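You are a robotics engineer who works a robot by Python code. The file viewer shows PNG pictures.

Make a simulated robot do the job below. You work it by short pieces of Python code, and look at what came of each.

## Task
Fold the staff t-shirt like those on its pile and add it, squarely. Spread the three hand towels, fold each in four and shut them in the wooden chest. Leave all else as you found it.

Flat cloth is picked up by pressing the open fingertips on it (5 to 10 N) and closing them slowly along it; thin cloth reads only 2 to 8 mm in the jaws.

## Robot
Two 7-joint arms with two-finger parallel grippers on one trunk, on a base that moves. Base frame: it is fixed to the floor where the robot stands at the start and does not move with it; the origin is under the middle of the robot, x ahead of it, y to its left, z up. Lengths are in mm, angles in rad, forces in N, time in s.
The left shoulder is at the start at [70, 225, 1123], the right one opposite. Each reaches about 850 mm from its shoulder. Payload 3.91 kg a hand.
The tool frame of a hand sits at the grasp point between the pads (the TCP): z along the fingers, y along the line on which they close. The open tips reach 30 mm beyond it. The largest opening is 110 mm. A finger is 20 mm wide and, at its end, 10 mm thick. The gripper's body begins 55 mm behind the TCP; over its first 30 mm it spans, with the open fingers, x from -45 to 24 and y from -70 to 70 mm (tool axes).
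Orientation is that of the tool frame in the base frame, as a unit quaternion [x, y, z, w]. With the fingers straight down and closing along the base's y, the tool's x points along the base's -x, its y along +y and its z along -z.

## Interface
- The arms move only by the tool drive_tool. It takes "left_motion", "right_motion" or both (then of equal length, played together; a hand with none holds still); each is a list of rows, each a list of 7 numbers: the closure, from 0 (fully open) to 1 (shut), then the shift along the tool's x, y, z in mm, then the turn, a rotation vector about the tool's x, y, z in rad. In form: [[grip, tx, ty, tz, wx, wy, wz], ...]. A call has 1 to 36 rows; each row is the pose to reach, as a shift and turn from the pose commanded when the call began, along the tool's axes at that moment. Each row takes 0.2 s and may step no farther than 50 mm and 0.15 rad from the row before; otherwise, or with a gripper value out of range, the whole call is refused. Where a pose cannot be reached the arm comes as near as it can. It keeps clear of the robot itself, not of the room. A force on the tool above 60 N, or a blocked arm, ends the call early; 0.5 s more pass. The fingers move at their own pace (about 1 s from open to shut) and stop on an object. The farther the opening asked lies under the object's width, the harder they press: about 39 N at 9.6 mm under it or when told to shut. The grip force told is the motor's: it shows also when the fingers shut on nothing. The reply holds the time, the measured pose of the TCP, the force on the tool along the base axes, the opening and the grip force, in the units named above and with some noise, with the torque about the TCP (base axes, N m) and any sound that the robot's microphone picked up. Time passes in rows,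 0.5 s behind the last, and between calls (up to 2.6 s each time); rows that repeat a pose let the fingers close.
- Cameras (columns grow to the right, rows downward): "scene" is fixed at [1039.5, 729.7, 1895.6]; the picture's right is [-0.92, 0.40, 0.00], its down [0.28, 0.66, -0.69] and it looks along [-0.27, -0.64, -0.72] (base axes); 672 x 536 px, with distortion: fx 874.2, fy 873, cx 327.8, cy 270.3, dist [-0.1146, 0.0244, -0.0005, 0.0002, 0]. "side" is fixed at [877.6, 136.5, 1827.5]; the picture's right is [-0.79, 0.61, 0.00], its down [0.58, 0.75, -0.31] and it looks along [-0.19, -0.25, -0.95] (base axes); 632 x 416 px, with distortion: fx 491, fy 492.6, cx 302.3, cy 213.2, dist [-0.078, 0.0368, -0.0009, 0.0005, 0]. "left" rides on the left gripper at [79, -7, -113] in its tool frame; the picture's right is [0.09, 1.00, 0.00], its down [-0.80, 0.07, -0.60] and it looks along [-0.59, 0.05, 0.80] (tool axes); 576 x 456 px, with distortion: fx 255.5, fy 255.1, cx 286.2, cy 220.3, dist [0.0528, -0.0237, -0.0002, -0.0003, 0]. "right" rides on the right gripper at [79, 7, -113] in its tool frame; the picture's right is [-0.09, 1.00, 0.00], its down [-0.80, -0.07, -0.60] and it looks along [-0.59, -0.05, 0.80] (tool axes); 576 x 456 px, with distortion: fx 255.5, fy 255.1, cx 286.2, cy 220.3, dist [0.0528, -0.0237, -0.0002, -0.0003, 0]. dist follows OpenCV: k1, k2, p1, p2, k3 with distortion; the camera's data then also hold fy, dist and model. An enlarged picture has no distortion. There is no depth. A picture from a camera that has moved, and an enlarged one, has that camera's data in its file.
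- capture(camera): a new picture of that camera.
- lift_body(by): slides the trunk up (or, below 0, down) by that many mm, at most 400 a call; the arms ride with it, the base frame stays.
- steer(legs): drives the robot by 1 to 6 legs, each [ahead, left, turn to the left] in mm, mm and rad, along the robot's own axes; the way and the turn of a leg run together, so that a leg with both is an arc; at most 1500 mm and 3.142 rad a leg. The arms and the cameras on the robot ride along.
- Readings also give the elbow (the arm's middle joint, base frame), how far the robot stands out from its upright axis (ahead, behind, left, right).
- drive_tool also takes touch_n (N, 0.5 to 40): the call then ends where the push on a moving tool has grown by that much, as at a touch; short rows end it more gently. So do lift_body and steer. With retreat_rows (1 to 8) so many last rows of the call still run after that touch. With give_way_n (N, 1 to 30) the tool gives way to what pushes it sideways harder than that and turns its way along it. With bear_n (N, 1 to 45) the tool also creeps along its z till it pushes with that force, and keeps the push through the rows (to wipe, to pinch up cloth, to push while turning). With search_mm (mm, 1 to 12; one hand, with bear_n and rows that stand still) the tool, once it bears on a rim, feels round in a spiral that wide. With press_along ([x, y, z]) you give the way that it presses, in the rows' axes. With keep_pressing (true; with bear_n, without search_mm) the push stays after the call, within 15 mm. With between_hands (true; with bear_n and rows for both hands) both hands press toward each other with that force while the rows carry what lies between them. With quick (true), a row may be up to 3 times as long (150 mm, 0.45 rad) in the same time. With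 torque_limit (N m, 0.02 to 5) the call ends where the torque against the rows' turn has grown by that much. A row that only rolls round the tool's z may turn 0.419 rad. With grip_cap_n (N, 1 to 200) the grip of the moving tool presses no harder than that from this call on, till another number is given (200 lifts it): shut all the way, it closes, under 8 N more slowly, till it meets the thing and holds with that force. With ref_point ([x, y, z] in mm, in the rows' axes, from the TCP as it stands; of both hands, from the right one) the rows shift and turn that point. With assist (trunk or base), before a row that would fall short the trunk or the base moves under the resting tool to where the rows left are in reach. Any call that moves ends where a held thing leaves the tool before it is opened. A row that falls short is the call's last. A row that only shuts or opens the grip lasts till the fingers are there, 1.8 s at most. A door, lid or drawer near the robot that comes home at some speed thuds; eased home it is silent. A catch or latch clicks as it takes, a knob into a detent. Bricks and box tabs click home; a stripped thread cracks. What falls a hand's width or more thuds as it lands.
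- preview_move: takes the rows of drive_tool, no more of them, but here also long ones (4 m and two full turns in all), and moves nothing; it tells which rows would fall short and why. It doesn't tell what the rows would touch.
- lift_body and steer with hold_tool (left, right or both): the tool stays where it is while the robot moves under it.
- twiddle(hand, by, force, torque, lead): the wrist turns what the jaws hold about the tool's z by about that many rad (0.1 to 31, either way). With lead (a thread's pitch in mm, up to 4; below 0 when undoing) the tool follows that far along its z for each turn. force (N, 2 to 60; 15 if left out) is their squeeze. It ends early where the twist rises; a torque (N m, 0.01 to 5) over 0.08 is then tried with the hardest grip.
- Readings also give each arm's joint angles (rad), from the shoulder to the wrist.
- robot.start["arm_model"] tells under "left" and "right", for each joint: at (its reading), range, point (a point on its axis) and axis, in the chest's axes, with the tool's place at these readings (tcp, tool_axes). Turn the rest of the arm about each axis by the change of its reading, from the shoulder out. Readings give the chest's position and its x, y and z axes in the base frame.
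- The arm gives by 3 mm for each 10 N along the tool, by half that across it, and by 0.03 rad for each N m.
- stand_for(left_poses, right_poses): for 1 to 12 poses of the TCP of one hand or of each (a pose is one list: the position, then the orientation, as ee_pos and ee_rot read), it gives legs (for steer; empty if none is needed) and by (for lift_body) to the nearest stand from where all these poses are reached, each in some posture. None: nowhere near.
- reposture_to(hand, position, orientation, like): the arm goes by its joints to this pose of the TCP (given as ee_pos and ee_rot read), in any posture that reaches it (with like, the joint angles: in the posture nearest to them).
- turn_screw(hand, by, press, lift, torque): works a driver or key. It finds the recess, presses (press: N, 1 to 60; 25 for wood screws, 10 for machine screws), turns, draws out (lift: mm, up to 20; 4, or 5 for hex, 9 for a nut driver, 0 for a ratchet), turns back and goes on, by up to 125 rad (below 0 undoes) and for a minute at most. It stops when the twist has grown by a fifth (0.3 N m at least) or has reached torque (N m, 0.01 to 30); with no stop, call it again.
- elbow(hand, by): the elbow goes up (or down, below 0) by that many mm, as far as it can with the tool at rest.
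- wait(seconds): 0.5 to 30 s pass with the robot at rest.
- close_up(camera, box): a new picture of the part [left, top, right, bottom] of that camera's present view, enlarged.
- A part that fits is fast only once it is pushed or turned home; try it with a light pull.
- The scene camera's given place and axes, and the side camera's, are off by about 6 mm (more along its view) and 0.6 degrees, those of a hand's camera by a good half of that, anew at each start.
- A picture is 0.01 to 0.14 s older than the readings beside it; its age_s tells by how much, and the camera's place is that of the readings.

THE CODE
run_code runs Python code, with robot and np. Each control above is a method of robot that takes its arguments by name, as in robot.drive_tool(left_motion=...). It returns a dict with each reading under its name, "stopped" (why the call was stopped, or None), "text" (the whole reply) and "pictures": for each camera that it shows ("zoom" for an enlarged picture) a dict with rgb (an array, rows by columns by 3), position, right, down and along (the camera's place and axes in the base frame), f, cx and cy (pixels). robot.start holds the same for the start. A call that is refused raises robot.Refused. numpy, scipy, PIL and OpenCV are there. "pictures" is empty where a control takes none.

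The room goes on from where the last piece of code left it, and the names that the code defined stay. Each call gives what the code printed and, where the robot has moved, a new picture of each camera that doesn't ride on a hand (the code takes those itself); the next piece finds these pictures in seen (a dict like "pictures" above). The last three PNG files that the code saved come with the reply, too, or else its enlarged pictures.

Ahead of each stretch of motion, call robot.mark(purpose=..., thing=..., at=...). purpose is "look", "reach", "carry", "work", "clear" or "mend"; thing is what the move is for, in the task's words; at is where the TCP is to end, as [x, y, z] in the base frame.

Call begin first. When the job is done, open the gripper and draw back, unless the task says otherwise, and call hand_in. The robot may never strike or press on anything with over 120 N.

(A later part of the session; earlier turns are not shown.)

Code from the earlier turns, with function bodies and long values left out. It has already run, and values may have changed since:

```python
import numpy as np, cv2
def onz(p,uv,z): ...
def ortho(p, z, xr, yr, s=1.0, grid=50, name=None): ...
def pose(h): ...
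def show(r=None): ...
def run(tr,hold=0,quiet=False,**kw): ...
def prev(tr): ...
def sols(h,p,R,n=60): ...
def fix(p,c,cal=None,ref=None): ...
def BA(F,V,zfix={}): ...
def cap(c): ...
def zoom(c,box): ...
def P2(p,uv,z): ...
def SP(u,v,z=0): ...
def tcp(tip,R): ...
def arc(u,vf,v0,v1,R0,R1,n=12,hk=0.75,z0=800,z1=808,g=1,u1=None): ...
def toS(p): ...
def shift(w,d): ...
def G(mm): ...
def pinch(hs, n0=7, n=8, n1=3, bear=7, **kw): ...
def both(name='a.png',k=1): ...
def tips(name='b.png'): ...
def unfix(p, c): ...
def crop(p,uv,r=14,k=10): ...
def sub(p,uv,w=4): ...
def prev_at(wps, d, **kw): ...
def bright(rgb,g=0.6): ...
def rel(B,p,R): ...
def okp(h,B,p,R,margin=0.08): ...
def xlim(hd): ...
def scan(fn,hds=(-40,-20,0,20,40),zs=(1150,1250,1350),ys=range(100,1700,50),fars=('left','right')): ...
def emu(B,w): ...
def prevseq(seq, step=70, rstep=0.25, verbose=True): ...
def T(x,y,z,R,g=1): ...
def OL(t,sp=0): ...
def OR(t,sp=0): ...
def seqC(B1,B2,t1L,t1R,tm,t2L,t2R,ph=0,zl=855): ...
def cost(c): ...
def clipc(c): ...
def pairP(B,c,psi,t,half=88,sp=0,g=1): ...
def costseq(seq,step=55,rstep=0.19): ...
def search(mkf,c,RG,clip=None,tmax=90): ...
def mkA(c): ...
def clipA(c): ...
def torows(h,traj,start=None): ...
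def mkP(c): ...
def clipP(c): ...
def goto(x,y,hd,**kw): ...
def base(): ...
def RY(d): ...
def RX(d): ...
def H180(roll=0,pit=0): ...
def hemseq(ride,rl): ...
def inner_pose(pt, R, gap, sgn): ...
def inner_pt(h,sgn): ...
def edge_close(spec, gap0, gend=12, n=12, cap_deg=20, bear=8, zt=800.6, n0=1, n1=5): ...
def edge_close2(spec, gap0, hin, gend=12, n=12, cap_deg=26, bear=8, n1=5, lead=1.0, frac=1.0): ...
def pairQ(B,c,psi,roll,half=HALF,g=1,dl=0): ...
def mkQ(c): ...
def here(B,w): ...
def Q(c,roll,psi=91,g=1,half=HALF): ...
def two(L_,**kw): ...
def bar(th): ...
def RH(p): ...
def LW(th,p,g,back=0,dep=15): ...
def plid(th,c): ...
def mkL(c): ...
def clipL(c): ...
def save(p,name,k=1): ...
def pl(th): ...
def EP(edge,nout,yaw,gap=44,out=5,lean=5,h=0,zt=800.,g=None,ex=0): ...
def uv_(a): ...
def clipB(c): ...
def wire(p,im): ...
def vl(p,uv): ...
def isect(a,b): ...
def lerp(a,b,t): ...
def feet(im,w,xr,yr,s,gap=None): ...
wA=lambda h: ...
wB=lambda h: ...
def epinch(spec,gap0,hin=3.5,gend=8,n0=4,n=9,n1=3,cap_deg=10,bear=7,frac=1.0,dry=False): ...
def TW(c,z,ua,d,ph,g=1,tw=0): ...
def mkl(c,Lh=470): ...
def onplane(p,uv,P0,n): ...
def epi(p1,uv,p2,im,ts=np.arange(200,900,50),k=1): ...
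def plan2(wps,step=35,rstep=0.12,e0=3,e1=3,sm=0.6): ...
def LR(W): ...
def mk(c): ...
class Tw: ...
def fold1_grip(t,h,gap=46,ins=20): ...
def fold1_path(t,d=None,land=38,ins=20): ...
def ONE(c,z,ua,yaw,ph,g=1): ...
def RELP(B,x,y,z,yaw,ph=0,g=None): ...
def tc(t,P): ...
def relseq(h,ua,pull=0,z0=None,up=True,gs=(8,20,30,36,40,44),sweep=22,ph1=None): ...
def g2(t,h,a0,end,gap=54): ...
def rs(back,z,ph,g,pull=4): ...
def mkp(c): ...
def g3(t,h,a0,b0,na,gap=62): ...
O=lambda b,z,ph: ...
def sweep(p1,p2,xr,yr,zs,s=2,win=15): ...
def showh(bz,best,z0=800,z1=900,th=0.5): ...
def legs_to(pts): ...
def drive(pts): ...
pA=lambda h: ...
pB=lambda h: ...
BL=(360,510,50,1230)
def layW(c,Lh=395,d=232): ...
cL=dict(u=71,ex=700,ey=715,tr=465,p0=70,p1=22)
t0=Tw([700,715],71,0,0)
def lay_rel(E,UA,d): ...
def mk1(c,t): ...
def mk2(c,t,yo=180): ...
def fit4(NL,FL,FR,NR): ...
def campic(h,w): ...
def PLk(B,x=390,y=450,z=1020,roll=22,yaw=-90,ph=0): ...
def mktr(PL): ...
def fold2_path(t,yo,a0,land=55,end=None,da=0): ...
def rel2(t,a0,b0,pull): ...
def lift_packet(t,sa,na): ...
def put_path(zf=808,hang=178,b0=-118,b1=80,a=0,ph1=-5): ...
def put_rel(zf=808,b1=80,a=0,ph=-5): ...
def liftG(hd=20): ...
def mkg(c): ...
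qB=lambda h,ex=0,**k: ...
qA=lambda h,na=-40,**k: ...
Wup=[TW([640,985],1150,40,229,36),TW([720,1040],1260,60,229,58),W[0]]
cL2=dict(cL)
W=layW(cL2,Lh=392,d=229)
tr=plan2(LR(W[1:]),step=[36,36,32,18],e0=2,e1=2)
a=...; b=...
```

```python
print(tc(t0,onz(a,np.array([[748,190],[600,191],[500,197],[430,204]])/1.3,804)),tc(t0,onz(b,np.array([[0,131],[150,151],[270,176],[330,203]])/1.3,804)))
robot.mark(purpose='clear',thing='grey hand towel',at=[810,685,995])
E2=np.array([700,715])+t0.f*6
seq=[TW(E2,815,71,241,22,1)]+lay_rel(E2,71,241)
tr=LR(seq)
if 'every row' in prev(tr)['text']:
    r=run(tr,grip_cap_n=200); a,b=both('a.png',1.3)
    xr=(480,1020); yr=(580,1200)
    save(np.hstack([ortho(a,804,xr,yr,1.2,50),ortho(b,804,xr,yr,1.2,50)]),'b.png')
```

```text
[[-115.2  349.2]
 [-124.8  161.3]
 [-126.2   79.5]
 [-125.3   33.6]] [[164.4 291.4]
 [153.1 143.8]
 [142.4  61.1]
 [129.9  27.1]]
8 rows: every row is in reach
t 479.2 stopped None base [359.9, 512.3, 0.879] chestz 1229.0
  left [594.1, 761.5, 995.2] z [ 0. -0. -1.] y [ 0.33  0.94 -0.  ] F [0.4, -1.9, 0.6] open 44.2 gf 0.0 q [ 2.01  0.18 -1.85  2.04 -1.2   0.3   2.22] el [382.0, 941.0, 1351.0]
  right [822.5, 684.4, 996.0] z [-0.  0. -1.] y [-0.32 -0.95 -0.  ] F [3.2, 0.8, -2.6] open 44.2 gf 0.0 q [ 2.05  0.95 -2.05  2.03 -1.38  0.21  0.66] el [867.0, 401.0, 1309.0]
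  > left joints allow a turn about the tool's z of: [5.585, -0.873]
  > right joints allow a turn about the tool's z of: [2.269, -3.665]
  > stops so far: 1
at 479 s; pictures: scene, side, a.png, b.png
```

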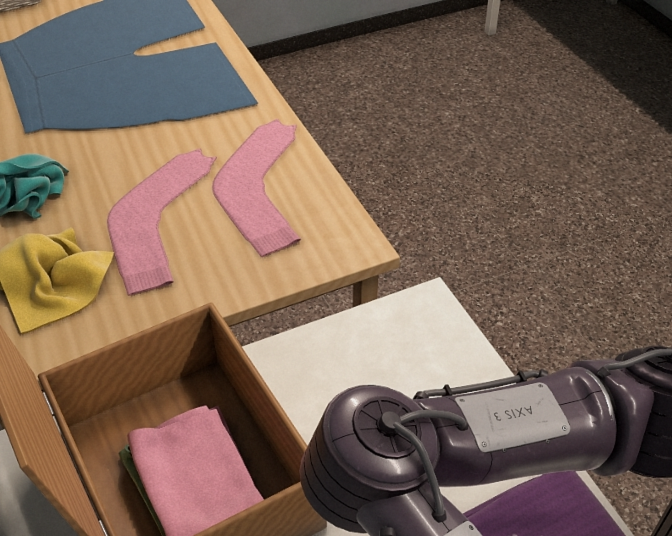

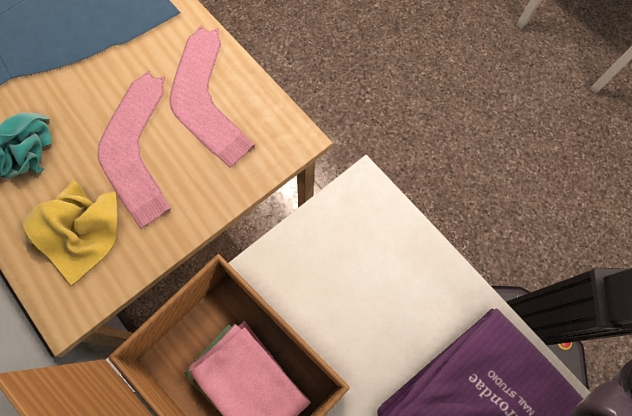

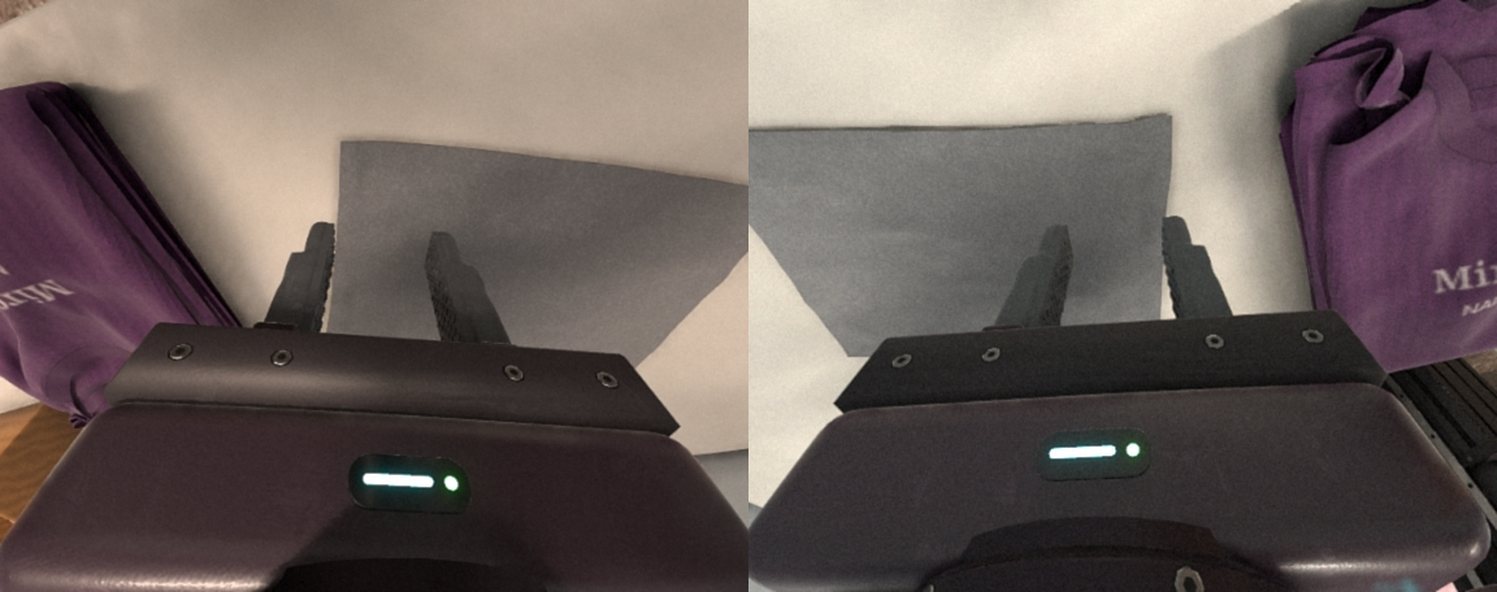

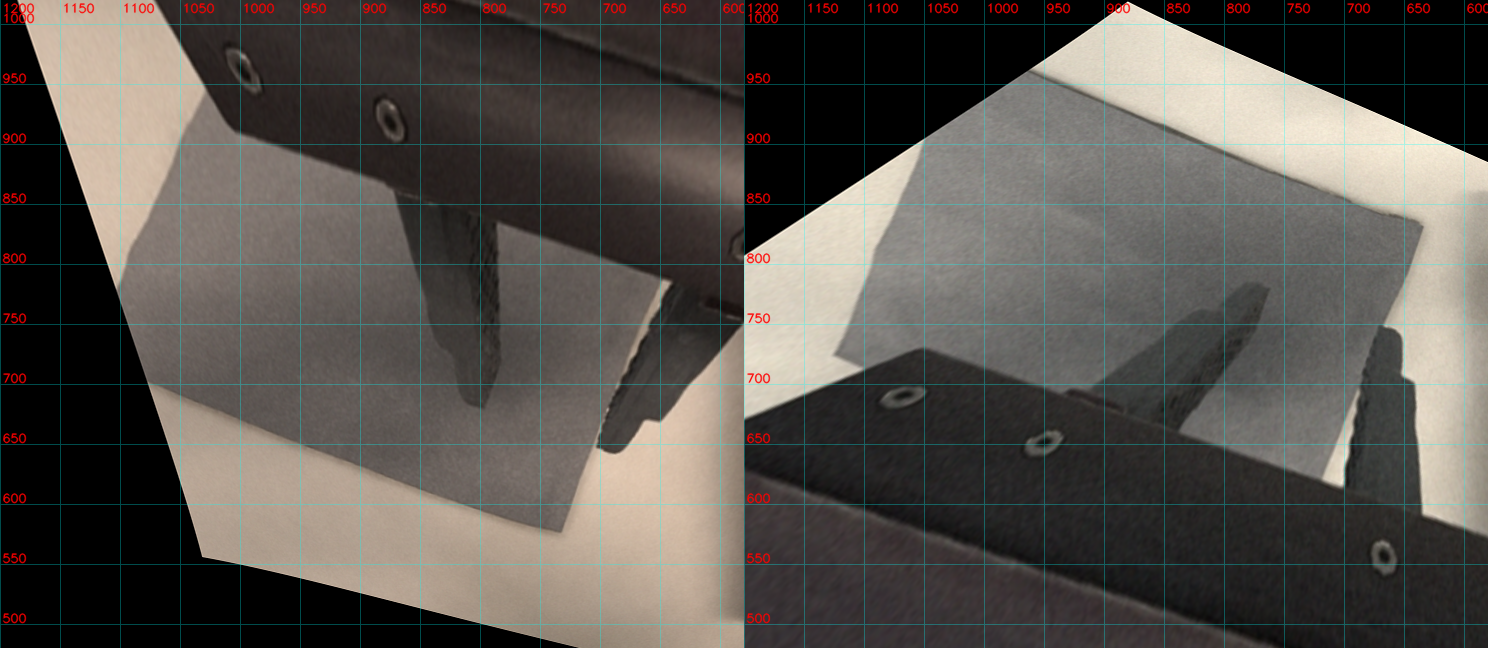

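```python
import inspect
show()
ps=cap('scene'); pd=cap('side')
save(ps,'s1.png',1.6); save(pd,'s2.png',1.6)
both('a.png',1.3)
```

```text
t 479.2 stopped None base [359.9, 512.3, 0.879] chestz 1229.0
  left [594.1, 761.5, 995.2] z [ 0. -0. -1.] y [ 0.33  0.94 -0.  ] F [0.4, -1.9, 0.6] open 44.2 gf 0.0 q [ 2.01  0.18 -1.85  2.04 -1.2   0.3   2.22] el [382.0, 941.0, 1351.0]
  right [822.5, 684.4, 996.0] z [-0.  0. -1.] y [-0.32 -0.95 -0.  ] F [3.2, 0.8, -2.6] open 44.2 gf 0.0 q [ 2.05  0.95 -2.05  2.03 -1.38  0.21  0.66] el [867.0, 401.0, 1309.0]
  > left joints allow a turn about the tool's z of: [5.585, -0.873]
  > right joints allow a turn about the tool's z of: [2.269, -3.665]
  > stops so far: 1
at 479 s; pictures: s1.png, s2.png, a.png
```

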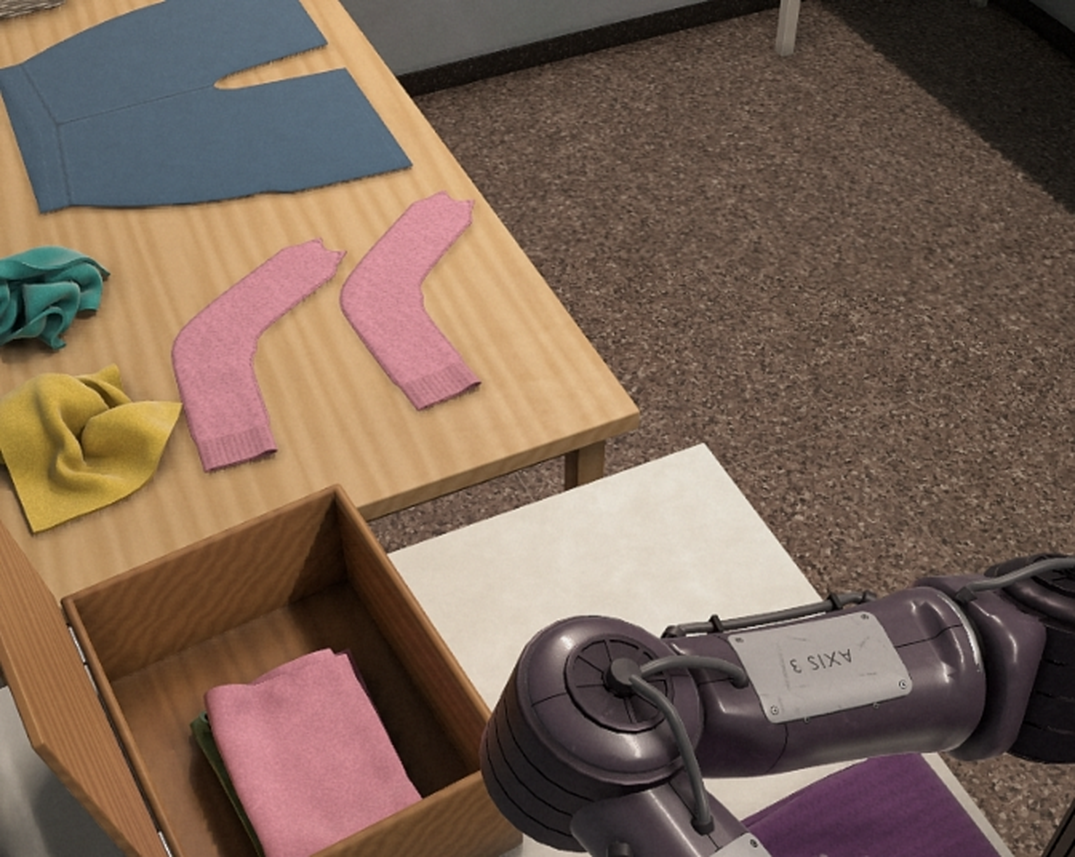

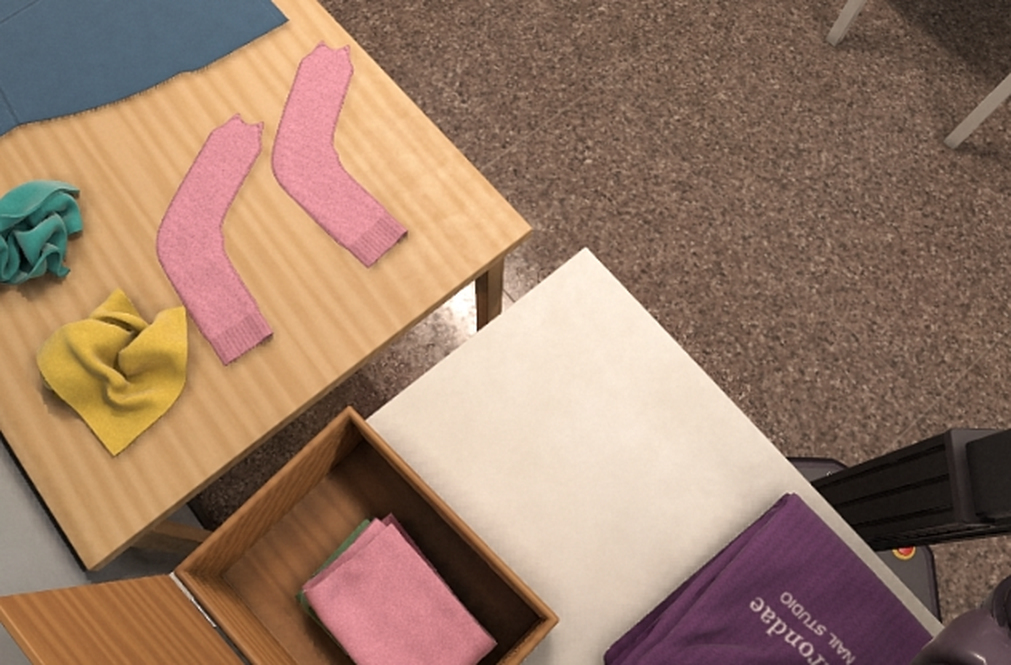

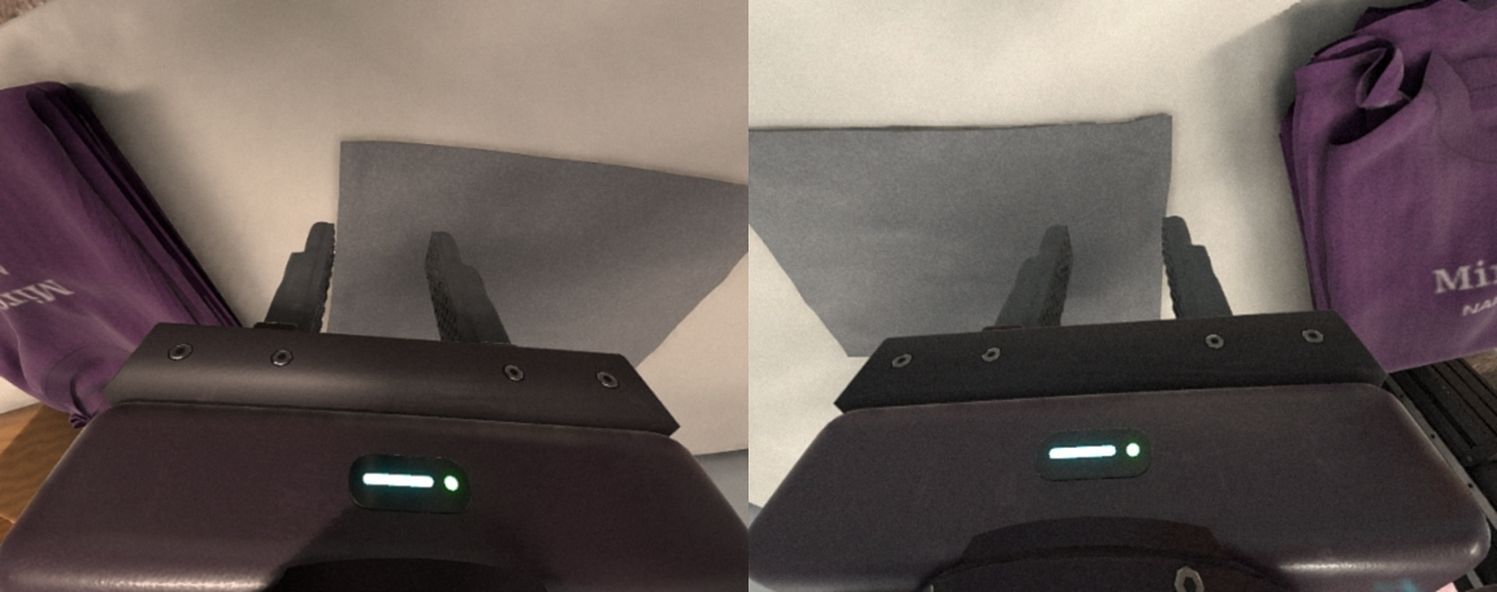

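```python
t=Tw([779,880],69.5,418,276)
print(t.fa,t.f,t.u)
for c in [dict(x=x,y=y,hd=hd) for x,y,hd in [(382,1152,-17),(395,1150,-17),(400,1150,-17),(400,1130,-17),(400,1100,-17),(400,1050,-17),(400,1150,-20),(395,1130,-20),(400,1100,-20),(400,1000,-20)]]:
    print(c,costseq(mk1(c,t)),costseq(mk2(c,t)),round(legs_to([(c['x'],c['y'],c['hd'])])[1]))
```

```text
-20.5 [ 0.93667219 -0.35020738] [0.35020738 0.93667219]
{'x': 382, 'y': 1152, 'hd': -17} 12.42 0 51
{'x': 395, 'y': 1150, 'hd': -17} 0 0 51
{'x': 400, 'y': 1150, 'hd': -17} 0 0 51
{'x': 400, 'y': 1130, 'hd': -17} 0 0 51
{'x': 400, 'y': 1100, 'hd': -17} 11.4 0 51
{'x': 400, 'y': 1050, 'hd': -17} 20.700000000000003 19.200000000000003 51
{'x': 400, 'y': 1150, 'hd': -20} 0 0 51
{'x': 395, 'y': 1130, 'hd': -20} 0 0 51
{'x': 400, 'y': 1100, 'hd': -20} 0 9.3 51
{'x': 400, 'y': 1000, 'hd': -20} 34.8 53.400000000000006 51
at 479 s; pictures: scene, side
```

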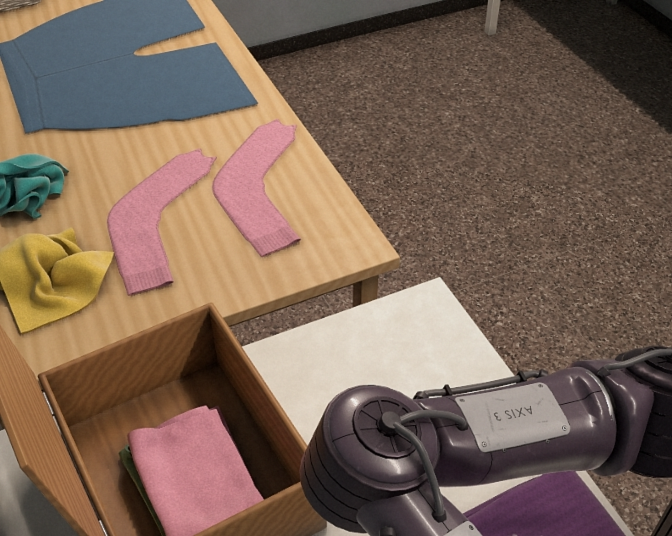

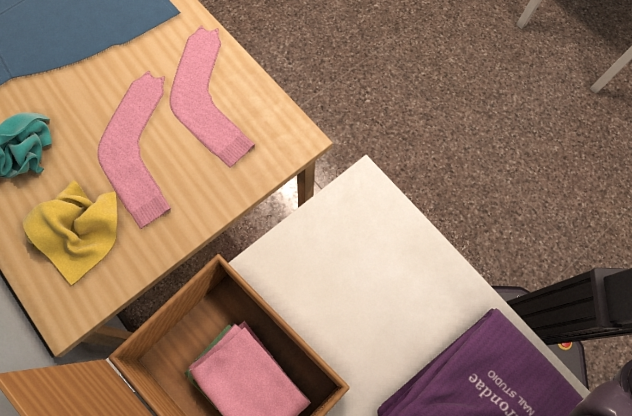

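```python
c=dict(x=398,y=1140,hd=-18); print(costseq(mk1(c,t)),costseq(mk2(c,t)))
w=fold1_grip(t,120,gap=44)
robot.mark(purpose='reach',thing='grey hand towel, far corners',at=[float(v) for v in fold1_grip(t,2,gap=44)[1][0]])
r=drive([(398,1140,-18)])
tr=plan2(LR([w]),step=45,e0=2,e1=2); r=prev(tr)
if 'every row' in r['text']:
    run(tr); a,b=both('a.png',1.3)
```

```text
0 0
clearance 51
t 483.1 stopped None base [397.8, 1139.1, -0.315] chestz 1229.0
  left [716.1, 1014.1, 995.6] z [-0. -0. -1.] y [ 1.    0.05 -0.  ] F [-0.5, -0.8, 1.2] open 44.2 gf 0.0 q [ 2.01  0.18 -1.85  2.04 -1.2   0.3   2.22] el [804.0, 1279.0, 1351.0]
  right [730.0, 773.5, 995.6] z [ 0.01  0.01 -1.  ] y [-1.   -0.06 -0.01] F [2.0, -1.7, -2.5] open 44.2 gf 0.1 q [ 2.05  0.96 -2.05  2.03 -1.38  0.21  0.66] el [484.0, 626.0, 1308.0]
  > stops so far: 1
  > cut short: leg 1
8 rows: every row is in reach
t 485.8 stopped None base [398.0, 1139.3, -0.315] chestz 1228.9
  left [962.7, 1013.9, 951.8] z [-0.08  0.03 -1.  ] y [ 0.93 -0.35 -0.08] F [-0.4, 0.3, 2.4] open 44.2 gf 0.0 q [ 1.88  0.04 -2.26  1.12 -1.13  0.64  1.04] el [808.0, 1238.0, 1310.0]
  right [828.8, 659.5, 951.8] z [-0.08  0.03 -1.  ] y [-0.93  0.35  0.09] F [2.7, -1.3, -2.4] open 44.2 gf 0.0 q [ 1.89  0.68 -2.19  1.27 -1.32  0.4   0.59] el [565.0, 663.0, 1294.0]
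  > left joints allow a turn about the tool's z of: [4.189, -2.094]
  > right joints allow a turn about the tool's z of: [2.443, -3.665]
  > stops so far: 1
at 486 s; pictures: scene, side, a.png
```

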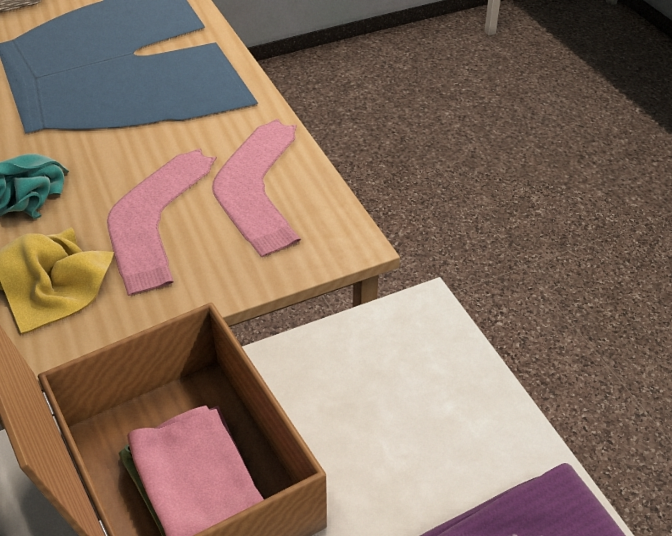

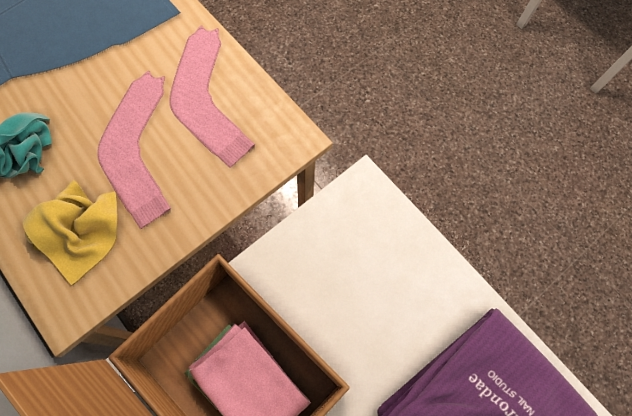

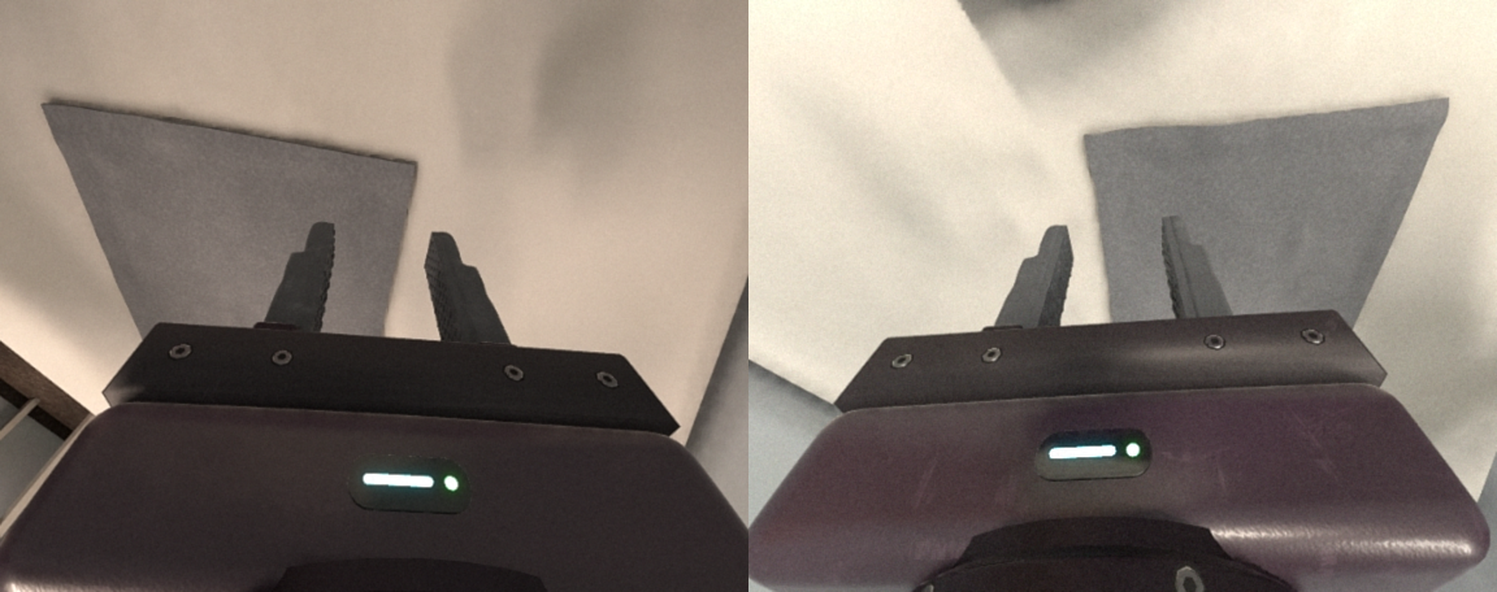

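```python
k=1.3
NL=onz(a,[[42/k,104/k]],804.3); FL=onz(a,[[416/k,164/k]],804.3)
FR=onz(b,[[1084/k-576,135/k]],804.3); NR=onz(b,[[1448/k-576,98/k]],804.3)
print(NL,FL,FR,NR)
t=fit4(NL,FL,FR,NR)
xr=(540,1040);yr=(580,1180)
A=ortho(a,804.3,xr,yr,1.3); Bm=ortho(b,804.3,xr,yr,1.3)
w=fold1_grip(t,2,gap=44)
A=feet(A,w[0],xr,yr,1.3); Bm=feet(Bm,w[1],xr,yr,1.3)
save(np.hstack([A,Bm]),'o.png')
```

```text
[ 721.21739766 1122.83126615  804.3       ] [ 980.44039324 1015.6507097   804.3       ] [828.8730833  631.73135427 804.3       ] [577.84461892 730.94990636 804.3       ]
[777.09387328 875.29080912] 69.18444456719854 414.98686896435294 275.20771446575674 [[-140.2  211.5]
 [ 140.2  203.5]
 [ 135.  -209.3]
 [-135.  -205.7]]
at 486 s; pictures: o.png
```

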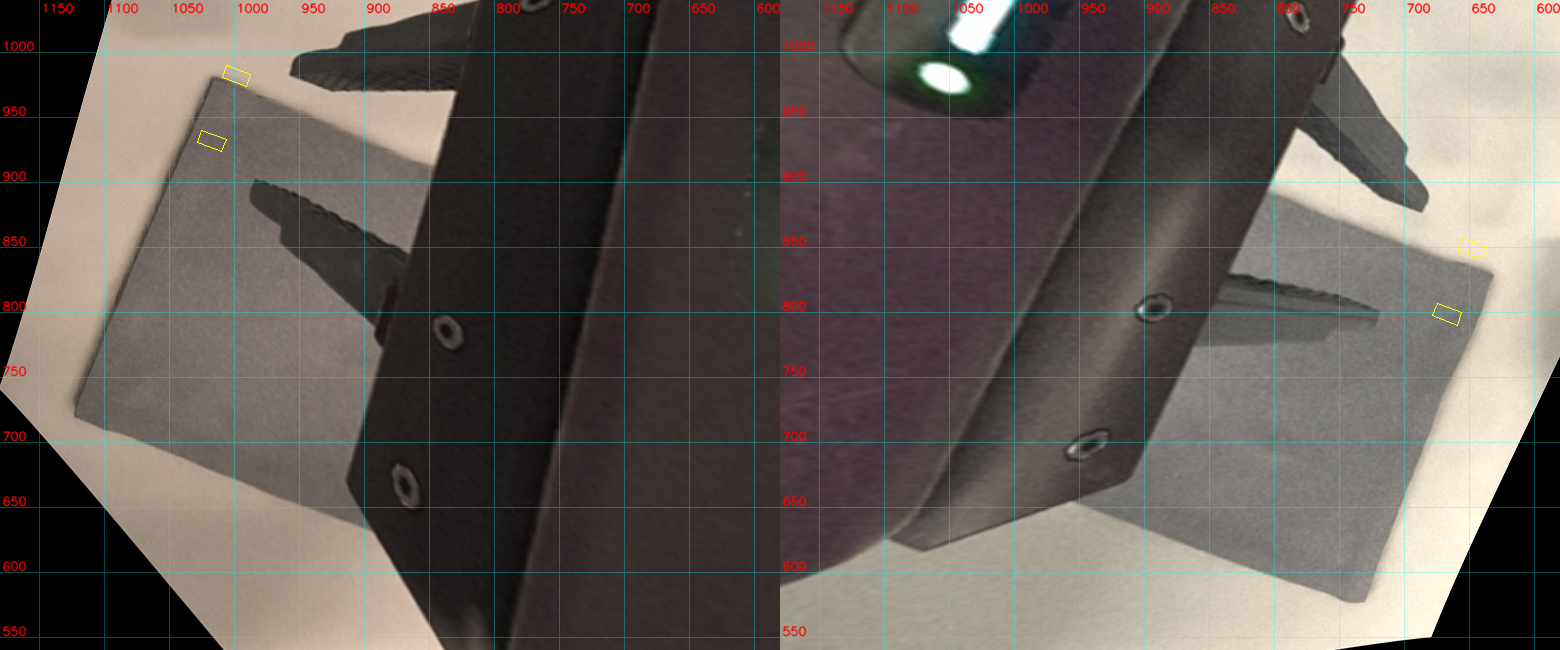

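```python
w=(EP(t.pt(139.5,203.5-20),t.f,t.fa-90,gap=44,h=2),EP(t.pt(135,-209.3+20),t.f,t.fa+90,gap=44,h=2))
tr=plan2(LR([w]),step=30,e0=2,e1=3); r=prev(tr)
if 'every row' in r['text']:
    r=run(tr,quiet=True)
    r=epinch({'left':-1,'right':1},44,n0=3,n=8,n1=4)
    a,b=both('a.png',1.3); tips()
```

```text
7 rows: every row is in reach
t 495.9 stopped None base [397.9, 1139.4, -0.315] chestz 1228.7
  left [944.8, 1007.9, 831.6] z [-0.16  0.06 -0.98] y [ 0.92 -0.35 -0.17] F [1.9, -0.8, 8.7] open 6.8 gf 6.5 q [ 1.56 -0.09 -2.27  0.79 -1.14  0.6   0.91] el [803.0, 1198.0, 1212.0]
  right [808.3, 660.9, 832.1] z [-0.16  0.06 -0.99] y [-0.92  0.35  0.17] F [3.1, -3.5, 6.3] open 4.8 gf 39.1 q [ 1.6   0.61 -2.18  1.1  -1.19  0.37  0.56] el [588.0, 672.0, 1226.0]
  > left joints allow a turn about the tool's z of: [4.189, -2.443]
  > right joints allow a turn about the tool's z of: [2.618, -3.665]
  > stops so far: 1
at 496 s; pictures: scene, side, a.png, b.png
```

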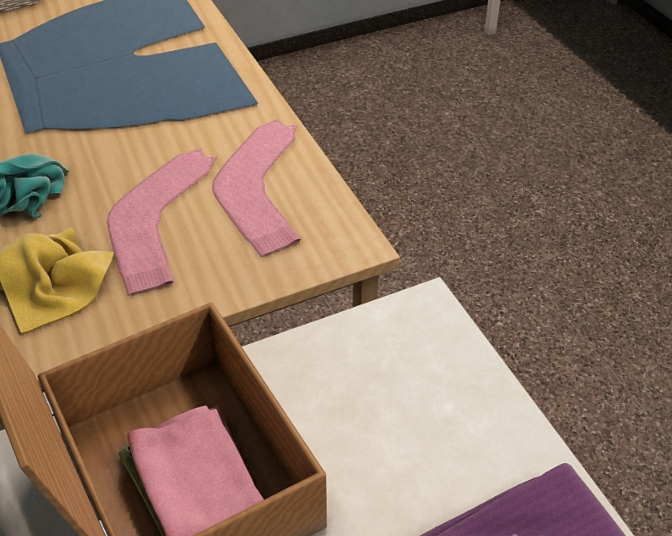

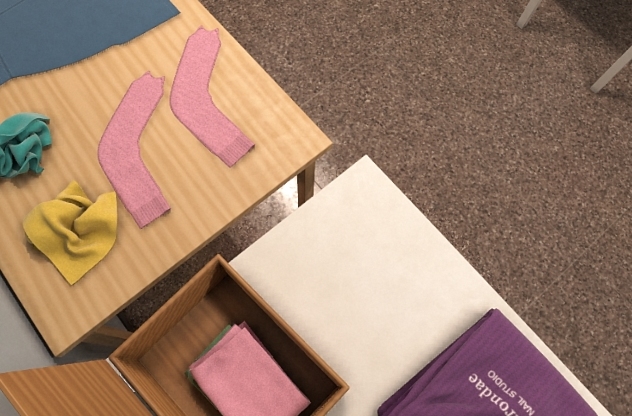

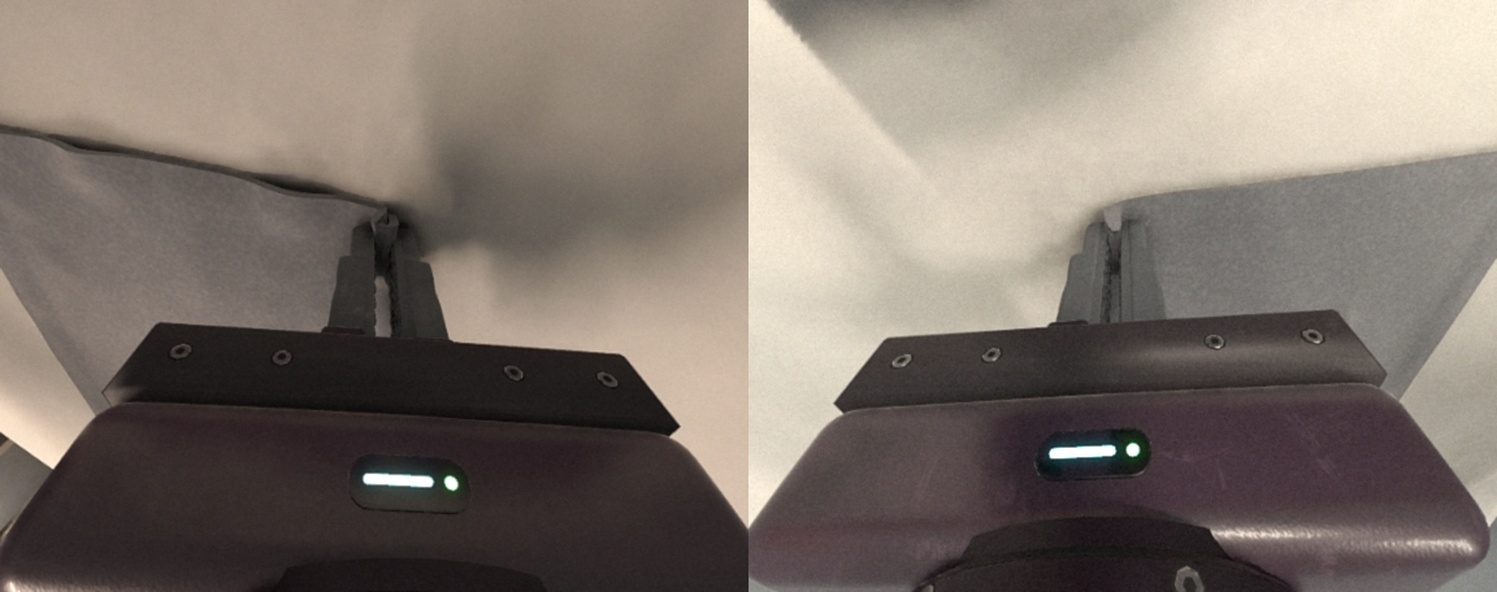

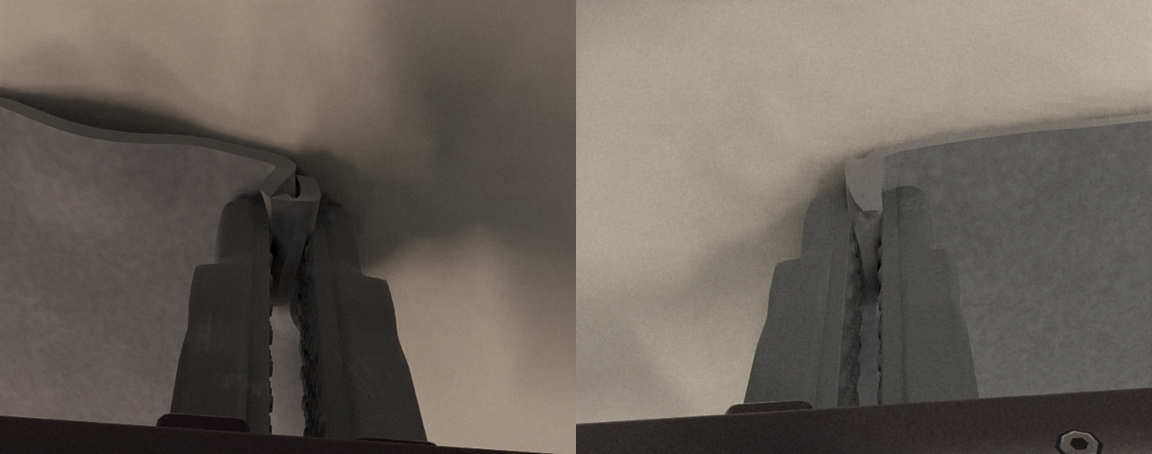

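```python
tl=pose('left')[0]+pose('left')[1].apply([0,0,30]); trr=pose('right')[0]+pose('right')[1].apply([0,0,30])
print(tc(t,np.array([tl,trr]))); d=np.linalg.norm((tl-trr)[:2]); print(d)
W=fold1_path(t,d=d-1,land=41)
robot.mark(purpose='work',thing='grey hand towel, first fold',at=[float(v) for v in W[-1][1][0]])
tr=plan2(LR(W),step=26,e0=2,e1=3); r=prev(tr)
if 'every row' in r['text']:
    r=run(tr,grip_cap_n=30)
    a,b=both('a.png',1.3)
    xr=(540,1040);yr=(580,1180)
    A=ortho(a,806,xr,yr,1.3); Bm=ortho(b,806,xr,yr,1.3)
    save(np.hstack([A,Bm]),'o.png')
```

```text
[[ 104.4  183.6]
 [ 100.2 -189.2]]
372.84426377183735
15 rows: every row is in reach
t 499.9 stopped None base [398.0, 1139.3, -0.315] chestz 1230.0
  left [740.2, 1089.4, 846.3] z [ 0.4  -0.15 -0.9 ] y [ 0.84 -0.32  0.43] F [-1.6, 0.5, 1.2] open 4.8 gf 26.8 q [ 1.64  0.22 -2.2   2.2  -1.15 -0.72  1.9 ] el [831.0, 1285.0, 1240.0]
  right [608.2, 741.4, 844.7] z [ 0.41 -0.16 -0.9 ] y [-0.84  0.32 -0.44] F [0.8, -2.2, -2.8] open 4.4 gf 39.0 q [ 1.45  1.69 -2.21  2.39 -0.48 -0.72  0.28] el [281.0, 624.0, 1221.0]
  > left joints allow a turn about the tool's z of: [2.967, -1.222]
  > right joints allow a turn about the tool's z of: [2.793, -3.316]
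  > stops so far: 1
at 500 s; pictures: scene, side, a.png, o.png
```

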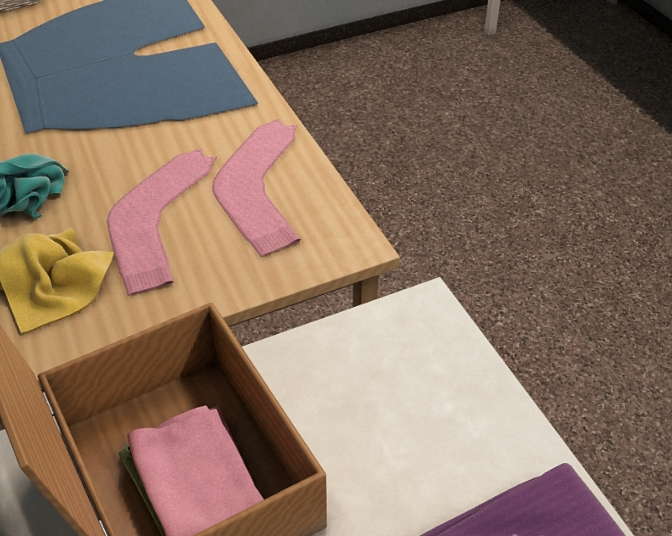

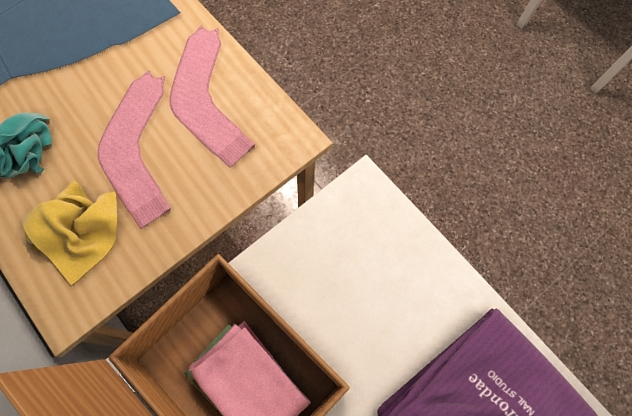

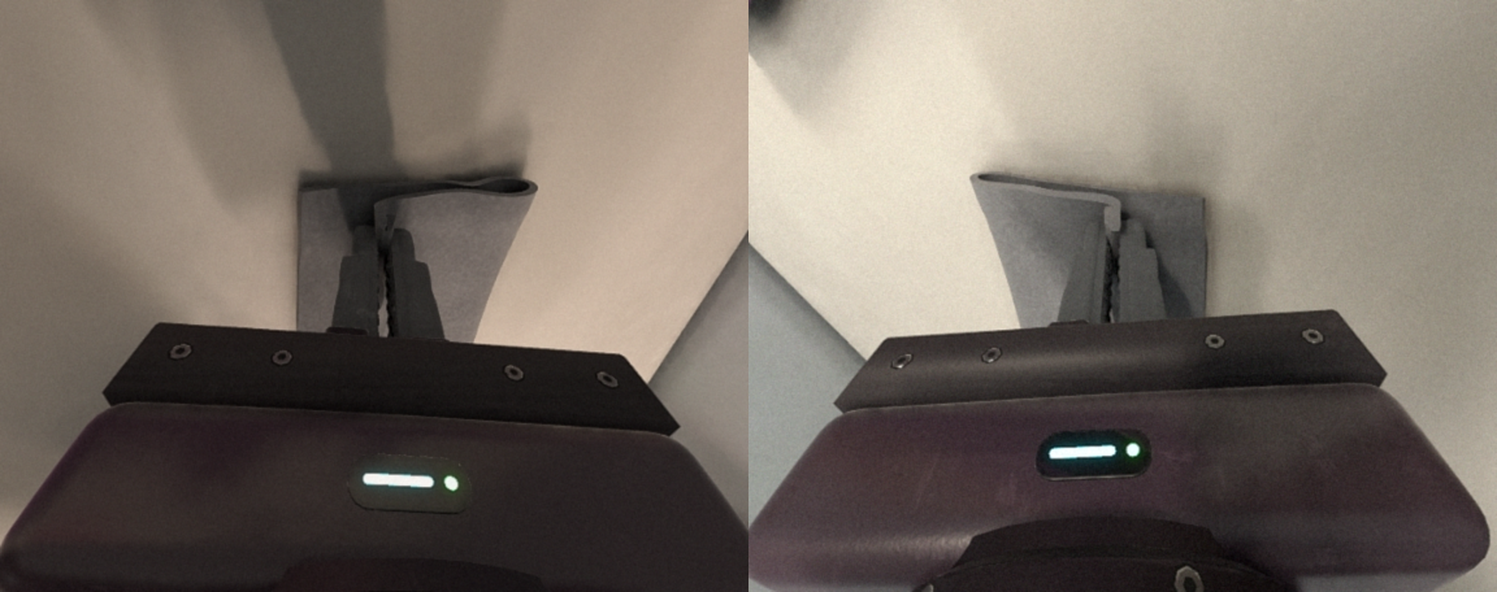

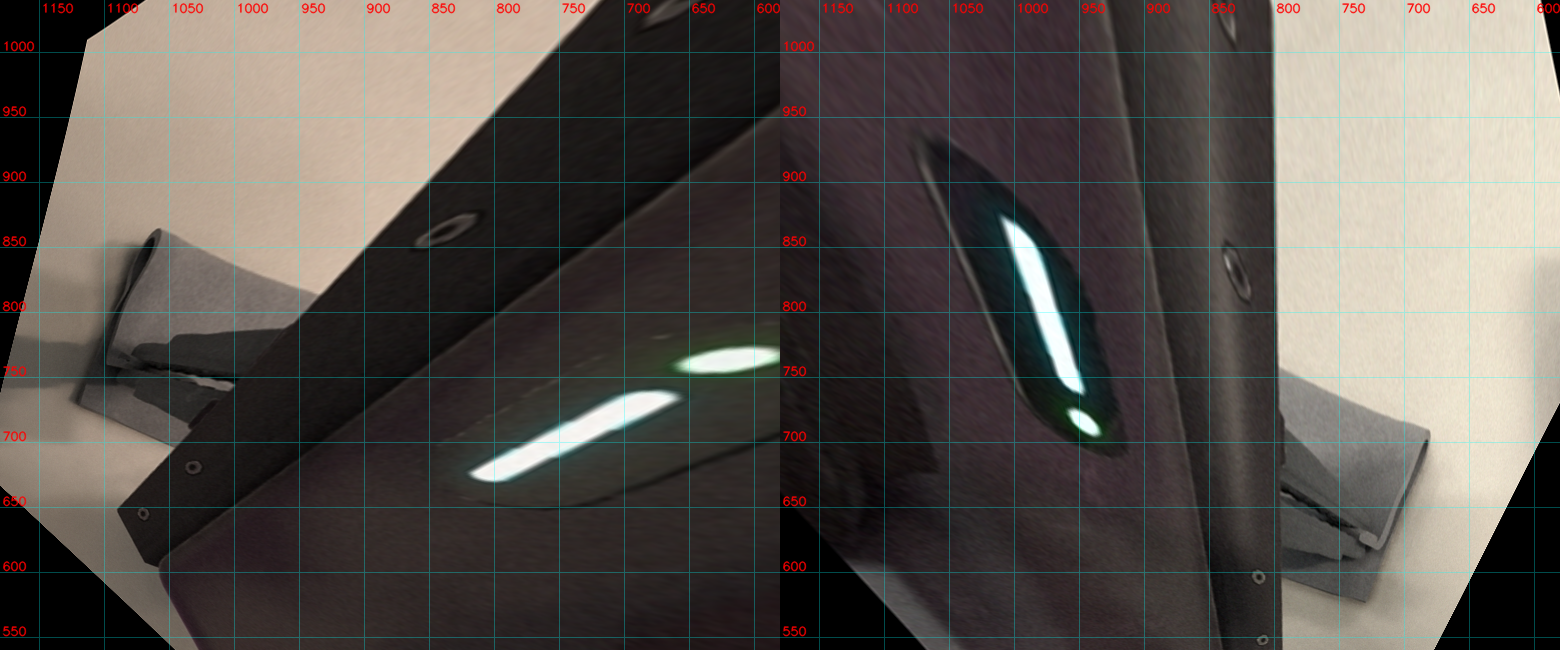

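```python
k=1.3
eL=onz(a,[[301/k,192/k],[298/k,325/k]],804.3); cL=onz(a,[[537/k,187/k]],810); cL2=onz(a,[[477/k,340/k]],808)
eR=onz(b,[[1204/k-576,197/k],[1206/k-576,310/k]],804.3); cR=onz(b,[[971/k-576,177/k]],808); cR2=onz(b,[[1018/k-576,322/k]],807)
print('L edge',tc(t,eL),'crease',tc(t,cL),tc(t,cL2)); print('R edge',tc(t,eR),'crease',tc(t,cR),tc(t,cR2))
tl=pose('left')[0]+pose('left')[1].apply([0,0,30]); trr=pose('right')[0]+pose('right')[1].apply([0,0,30])
print(tc(t,np.array([tl,trr])),tl[2],trr[2])
tips()
```

```text
L edge [[-130.5  210.1]
 [-134.8  132.8]] crease [[ 10.8 204.6]] [[14.1 73. ]]
R edge [[-135.  -206.6]
 [-139.9 -143.2]] crease [[   1.7 -207.2]] [[  9.2 -88.5]]
[[ -97.6  187. ]
 [ -97.1 -185.3]] 819.2458295804539 817.7640078911785
at 500 s; pictures: b.png
```

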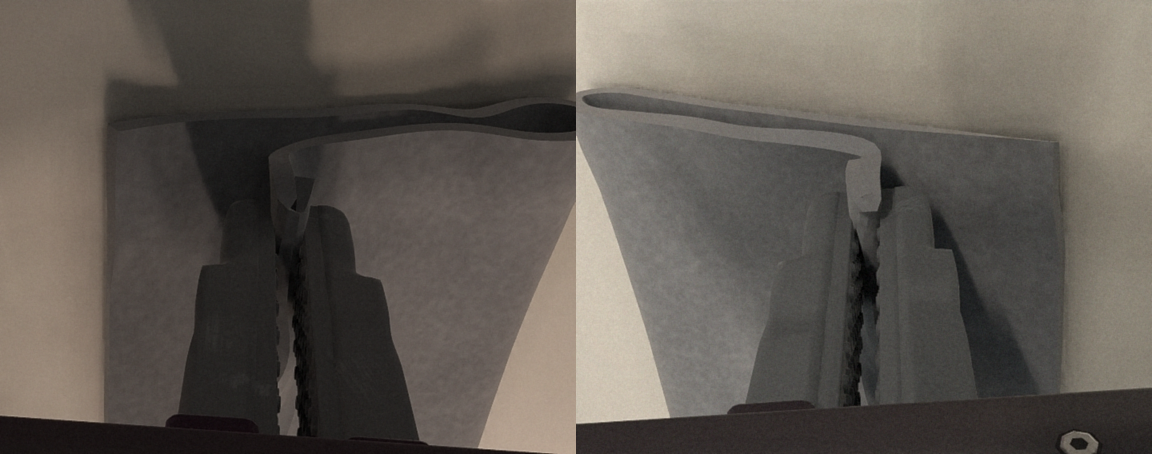

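```python
W={'left':relseq('left',t.fa,4,818)[1:-1],'right':relseq('right',t.fa,6,818)[1:-1]}
robot.mark(purpose='clear',thing='grey hand towel, first fold',at=[float(v) for v in W['right'][-1][0]])
tr=plan2(W,step=[6,3,3,8,14,26,32],e0=1,e1=2); r=prev(tr)
for w in tr['left']: print(tc(t,w[0]+w[1].apply([0,0,30])),round((w[0]+w[1].apply([0,0,30]))[2]),round((1-w[2])*110,1))
```

```text
10 rows: every row is in reach
[[-99.4 187. ]] 819 0.0
[[-102.7  187. ]] 818 12.1
[[-107.  187.]] 820 22.1
[[-112.8  187. ]] 825 29.4
[[-118.6  187. ]] 834 33.1
[[-122.3  187. ]] 849 36.3
[[-123.  187.]] 871 38.7
[[-119.4  187. ]] 896 41.3
[[-114.4  187. ]] 916 43.3
[[-112.6  187. ]] 923 44.0
at 500 s; pictures: scene, side
```

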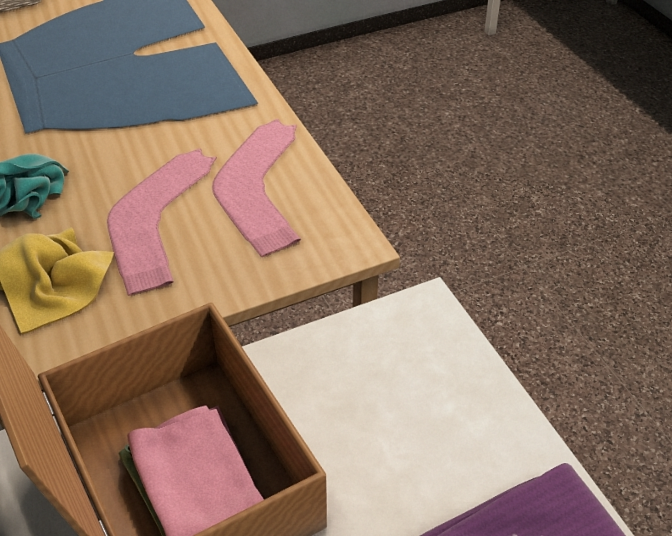

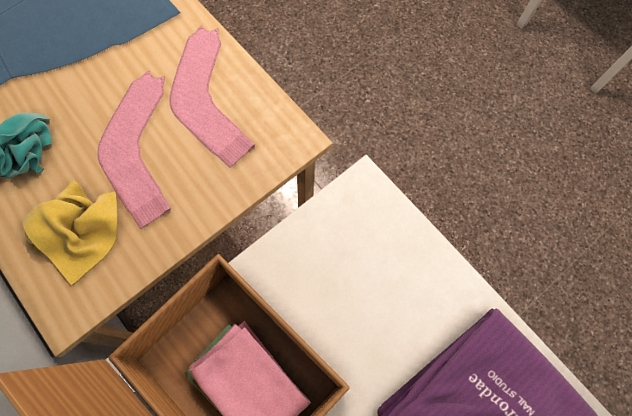

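```python
import linecache
keys=[k for k in linecache.cache if not k.startswith('/')]
print(len(keys),keys[-5:])
print(relseq.__code__.co_filename)
```

```text
208 ['code203', 'code204', 'code205', 'code206', 'code207']
code129
at 500 s; pictures: none, as the robot has not moved
```

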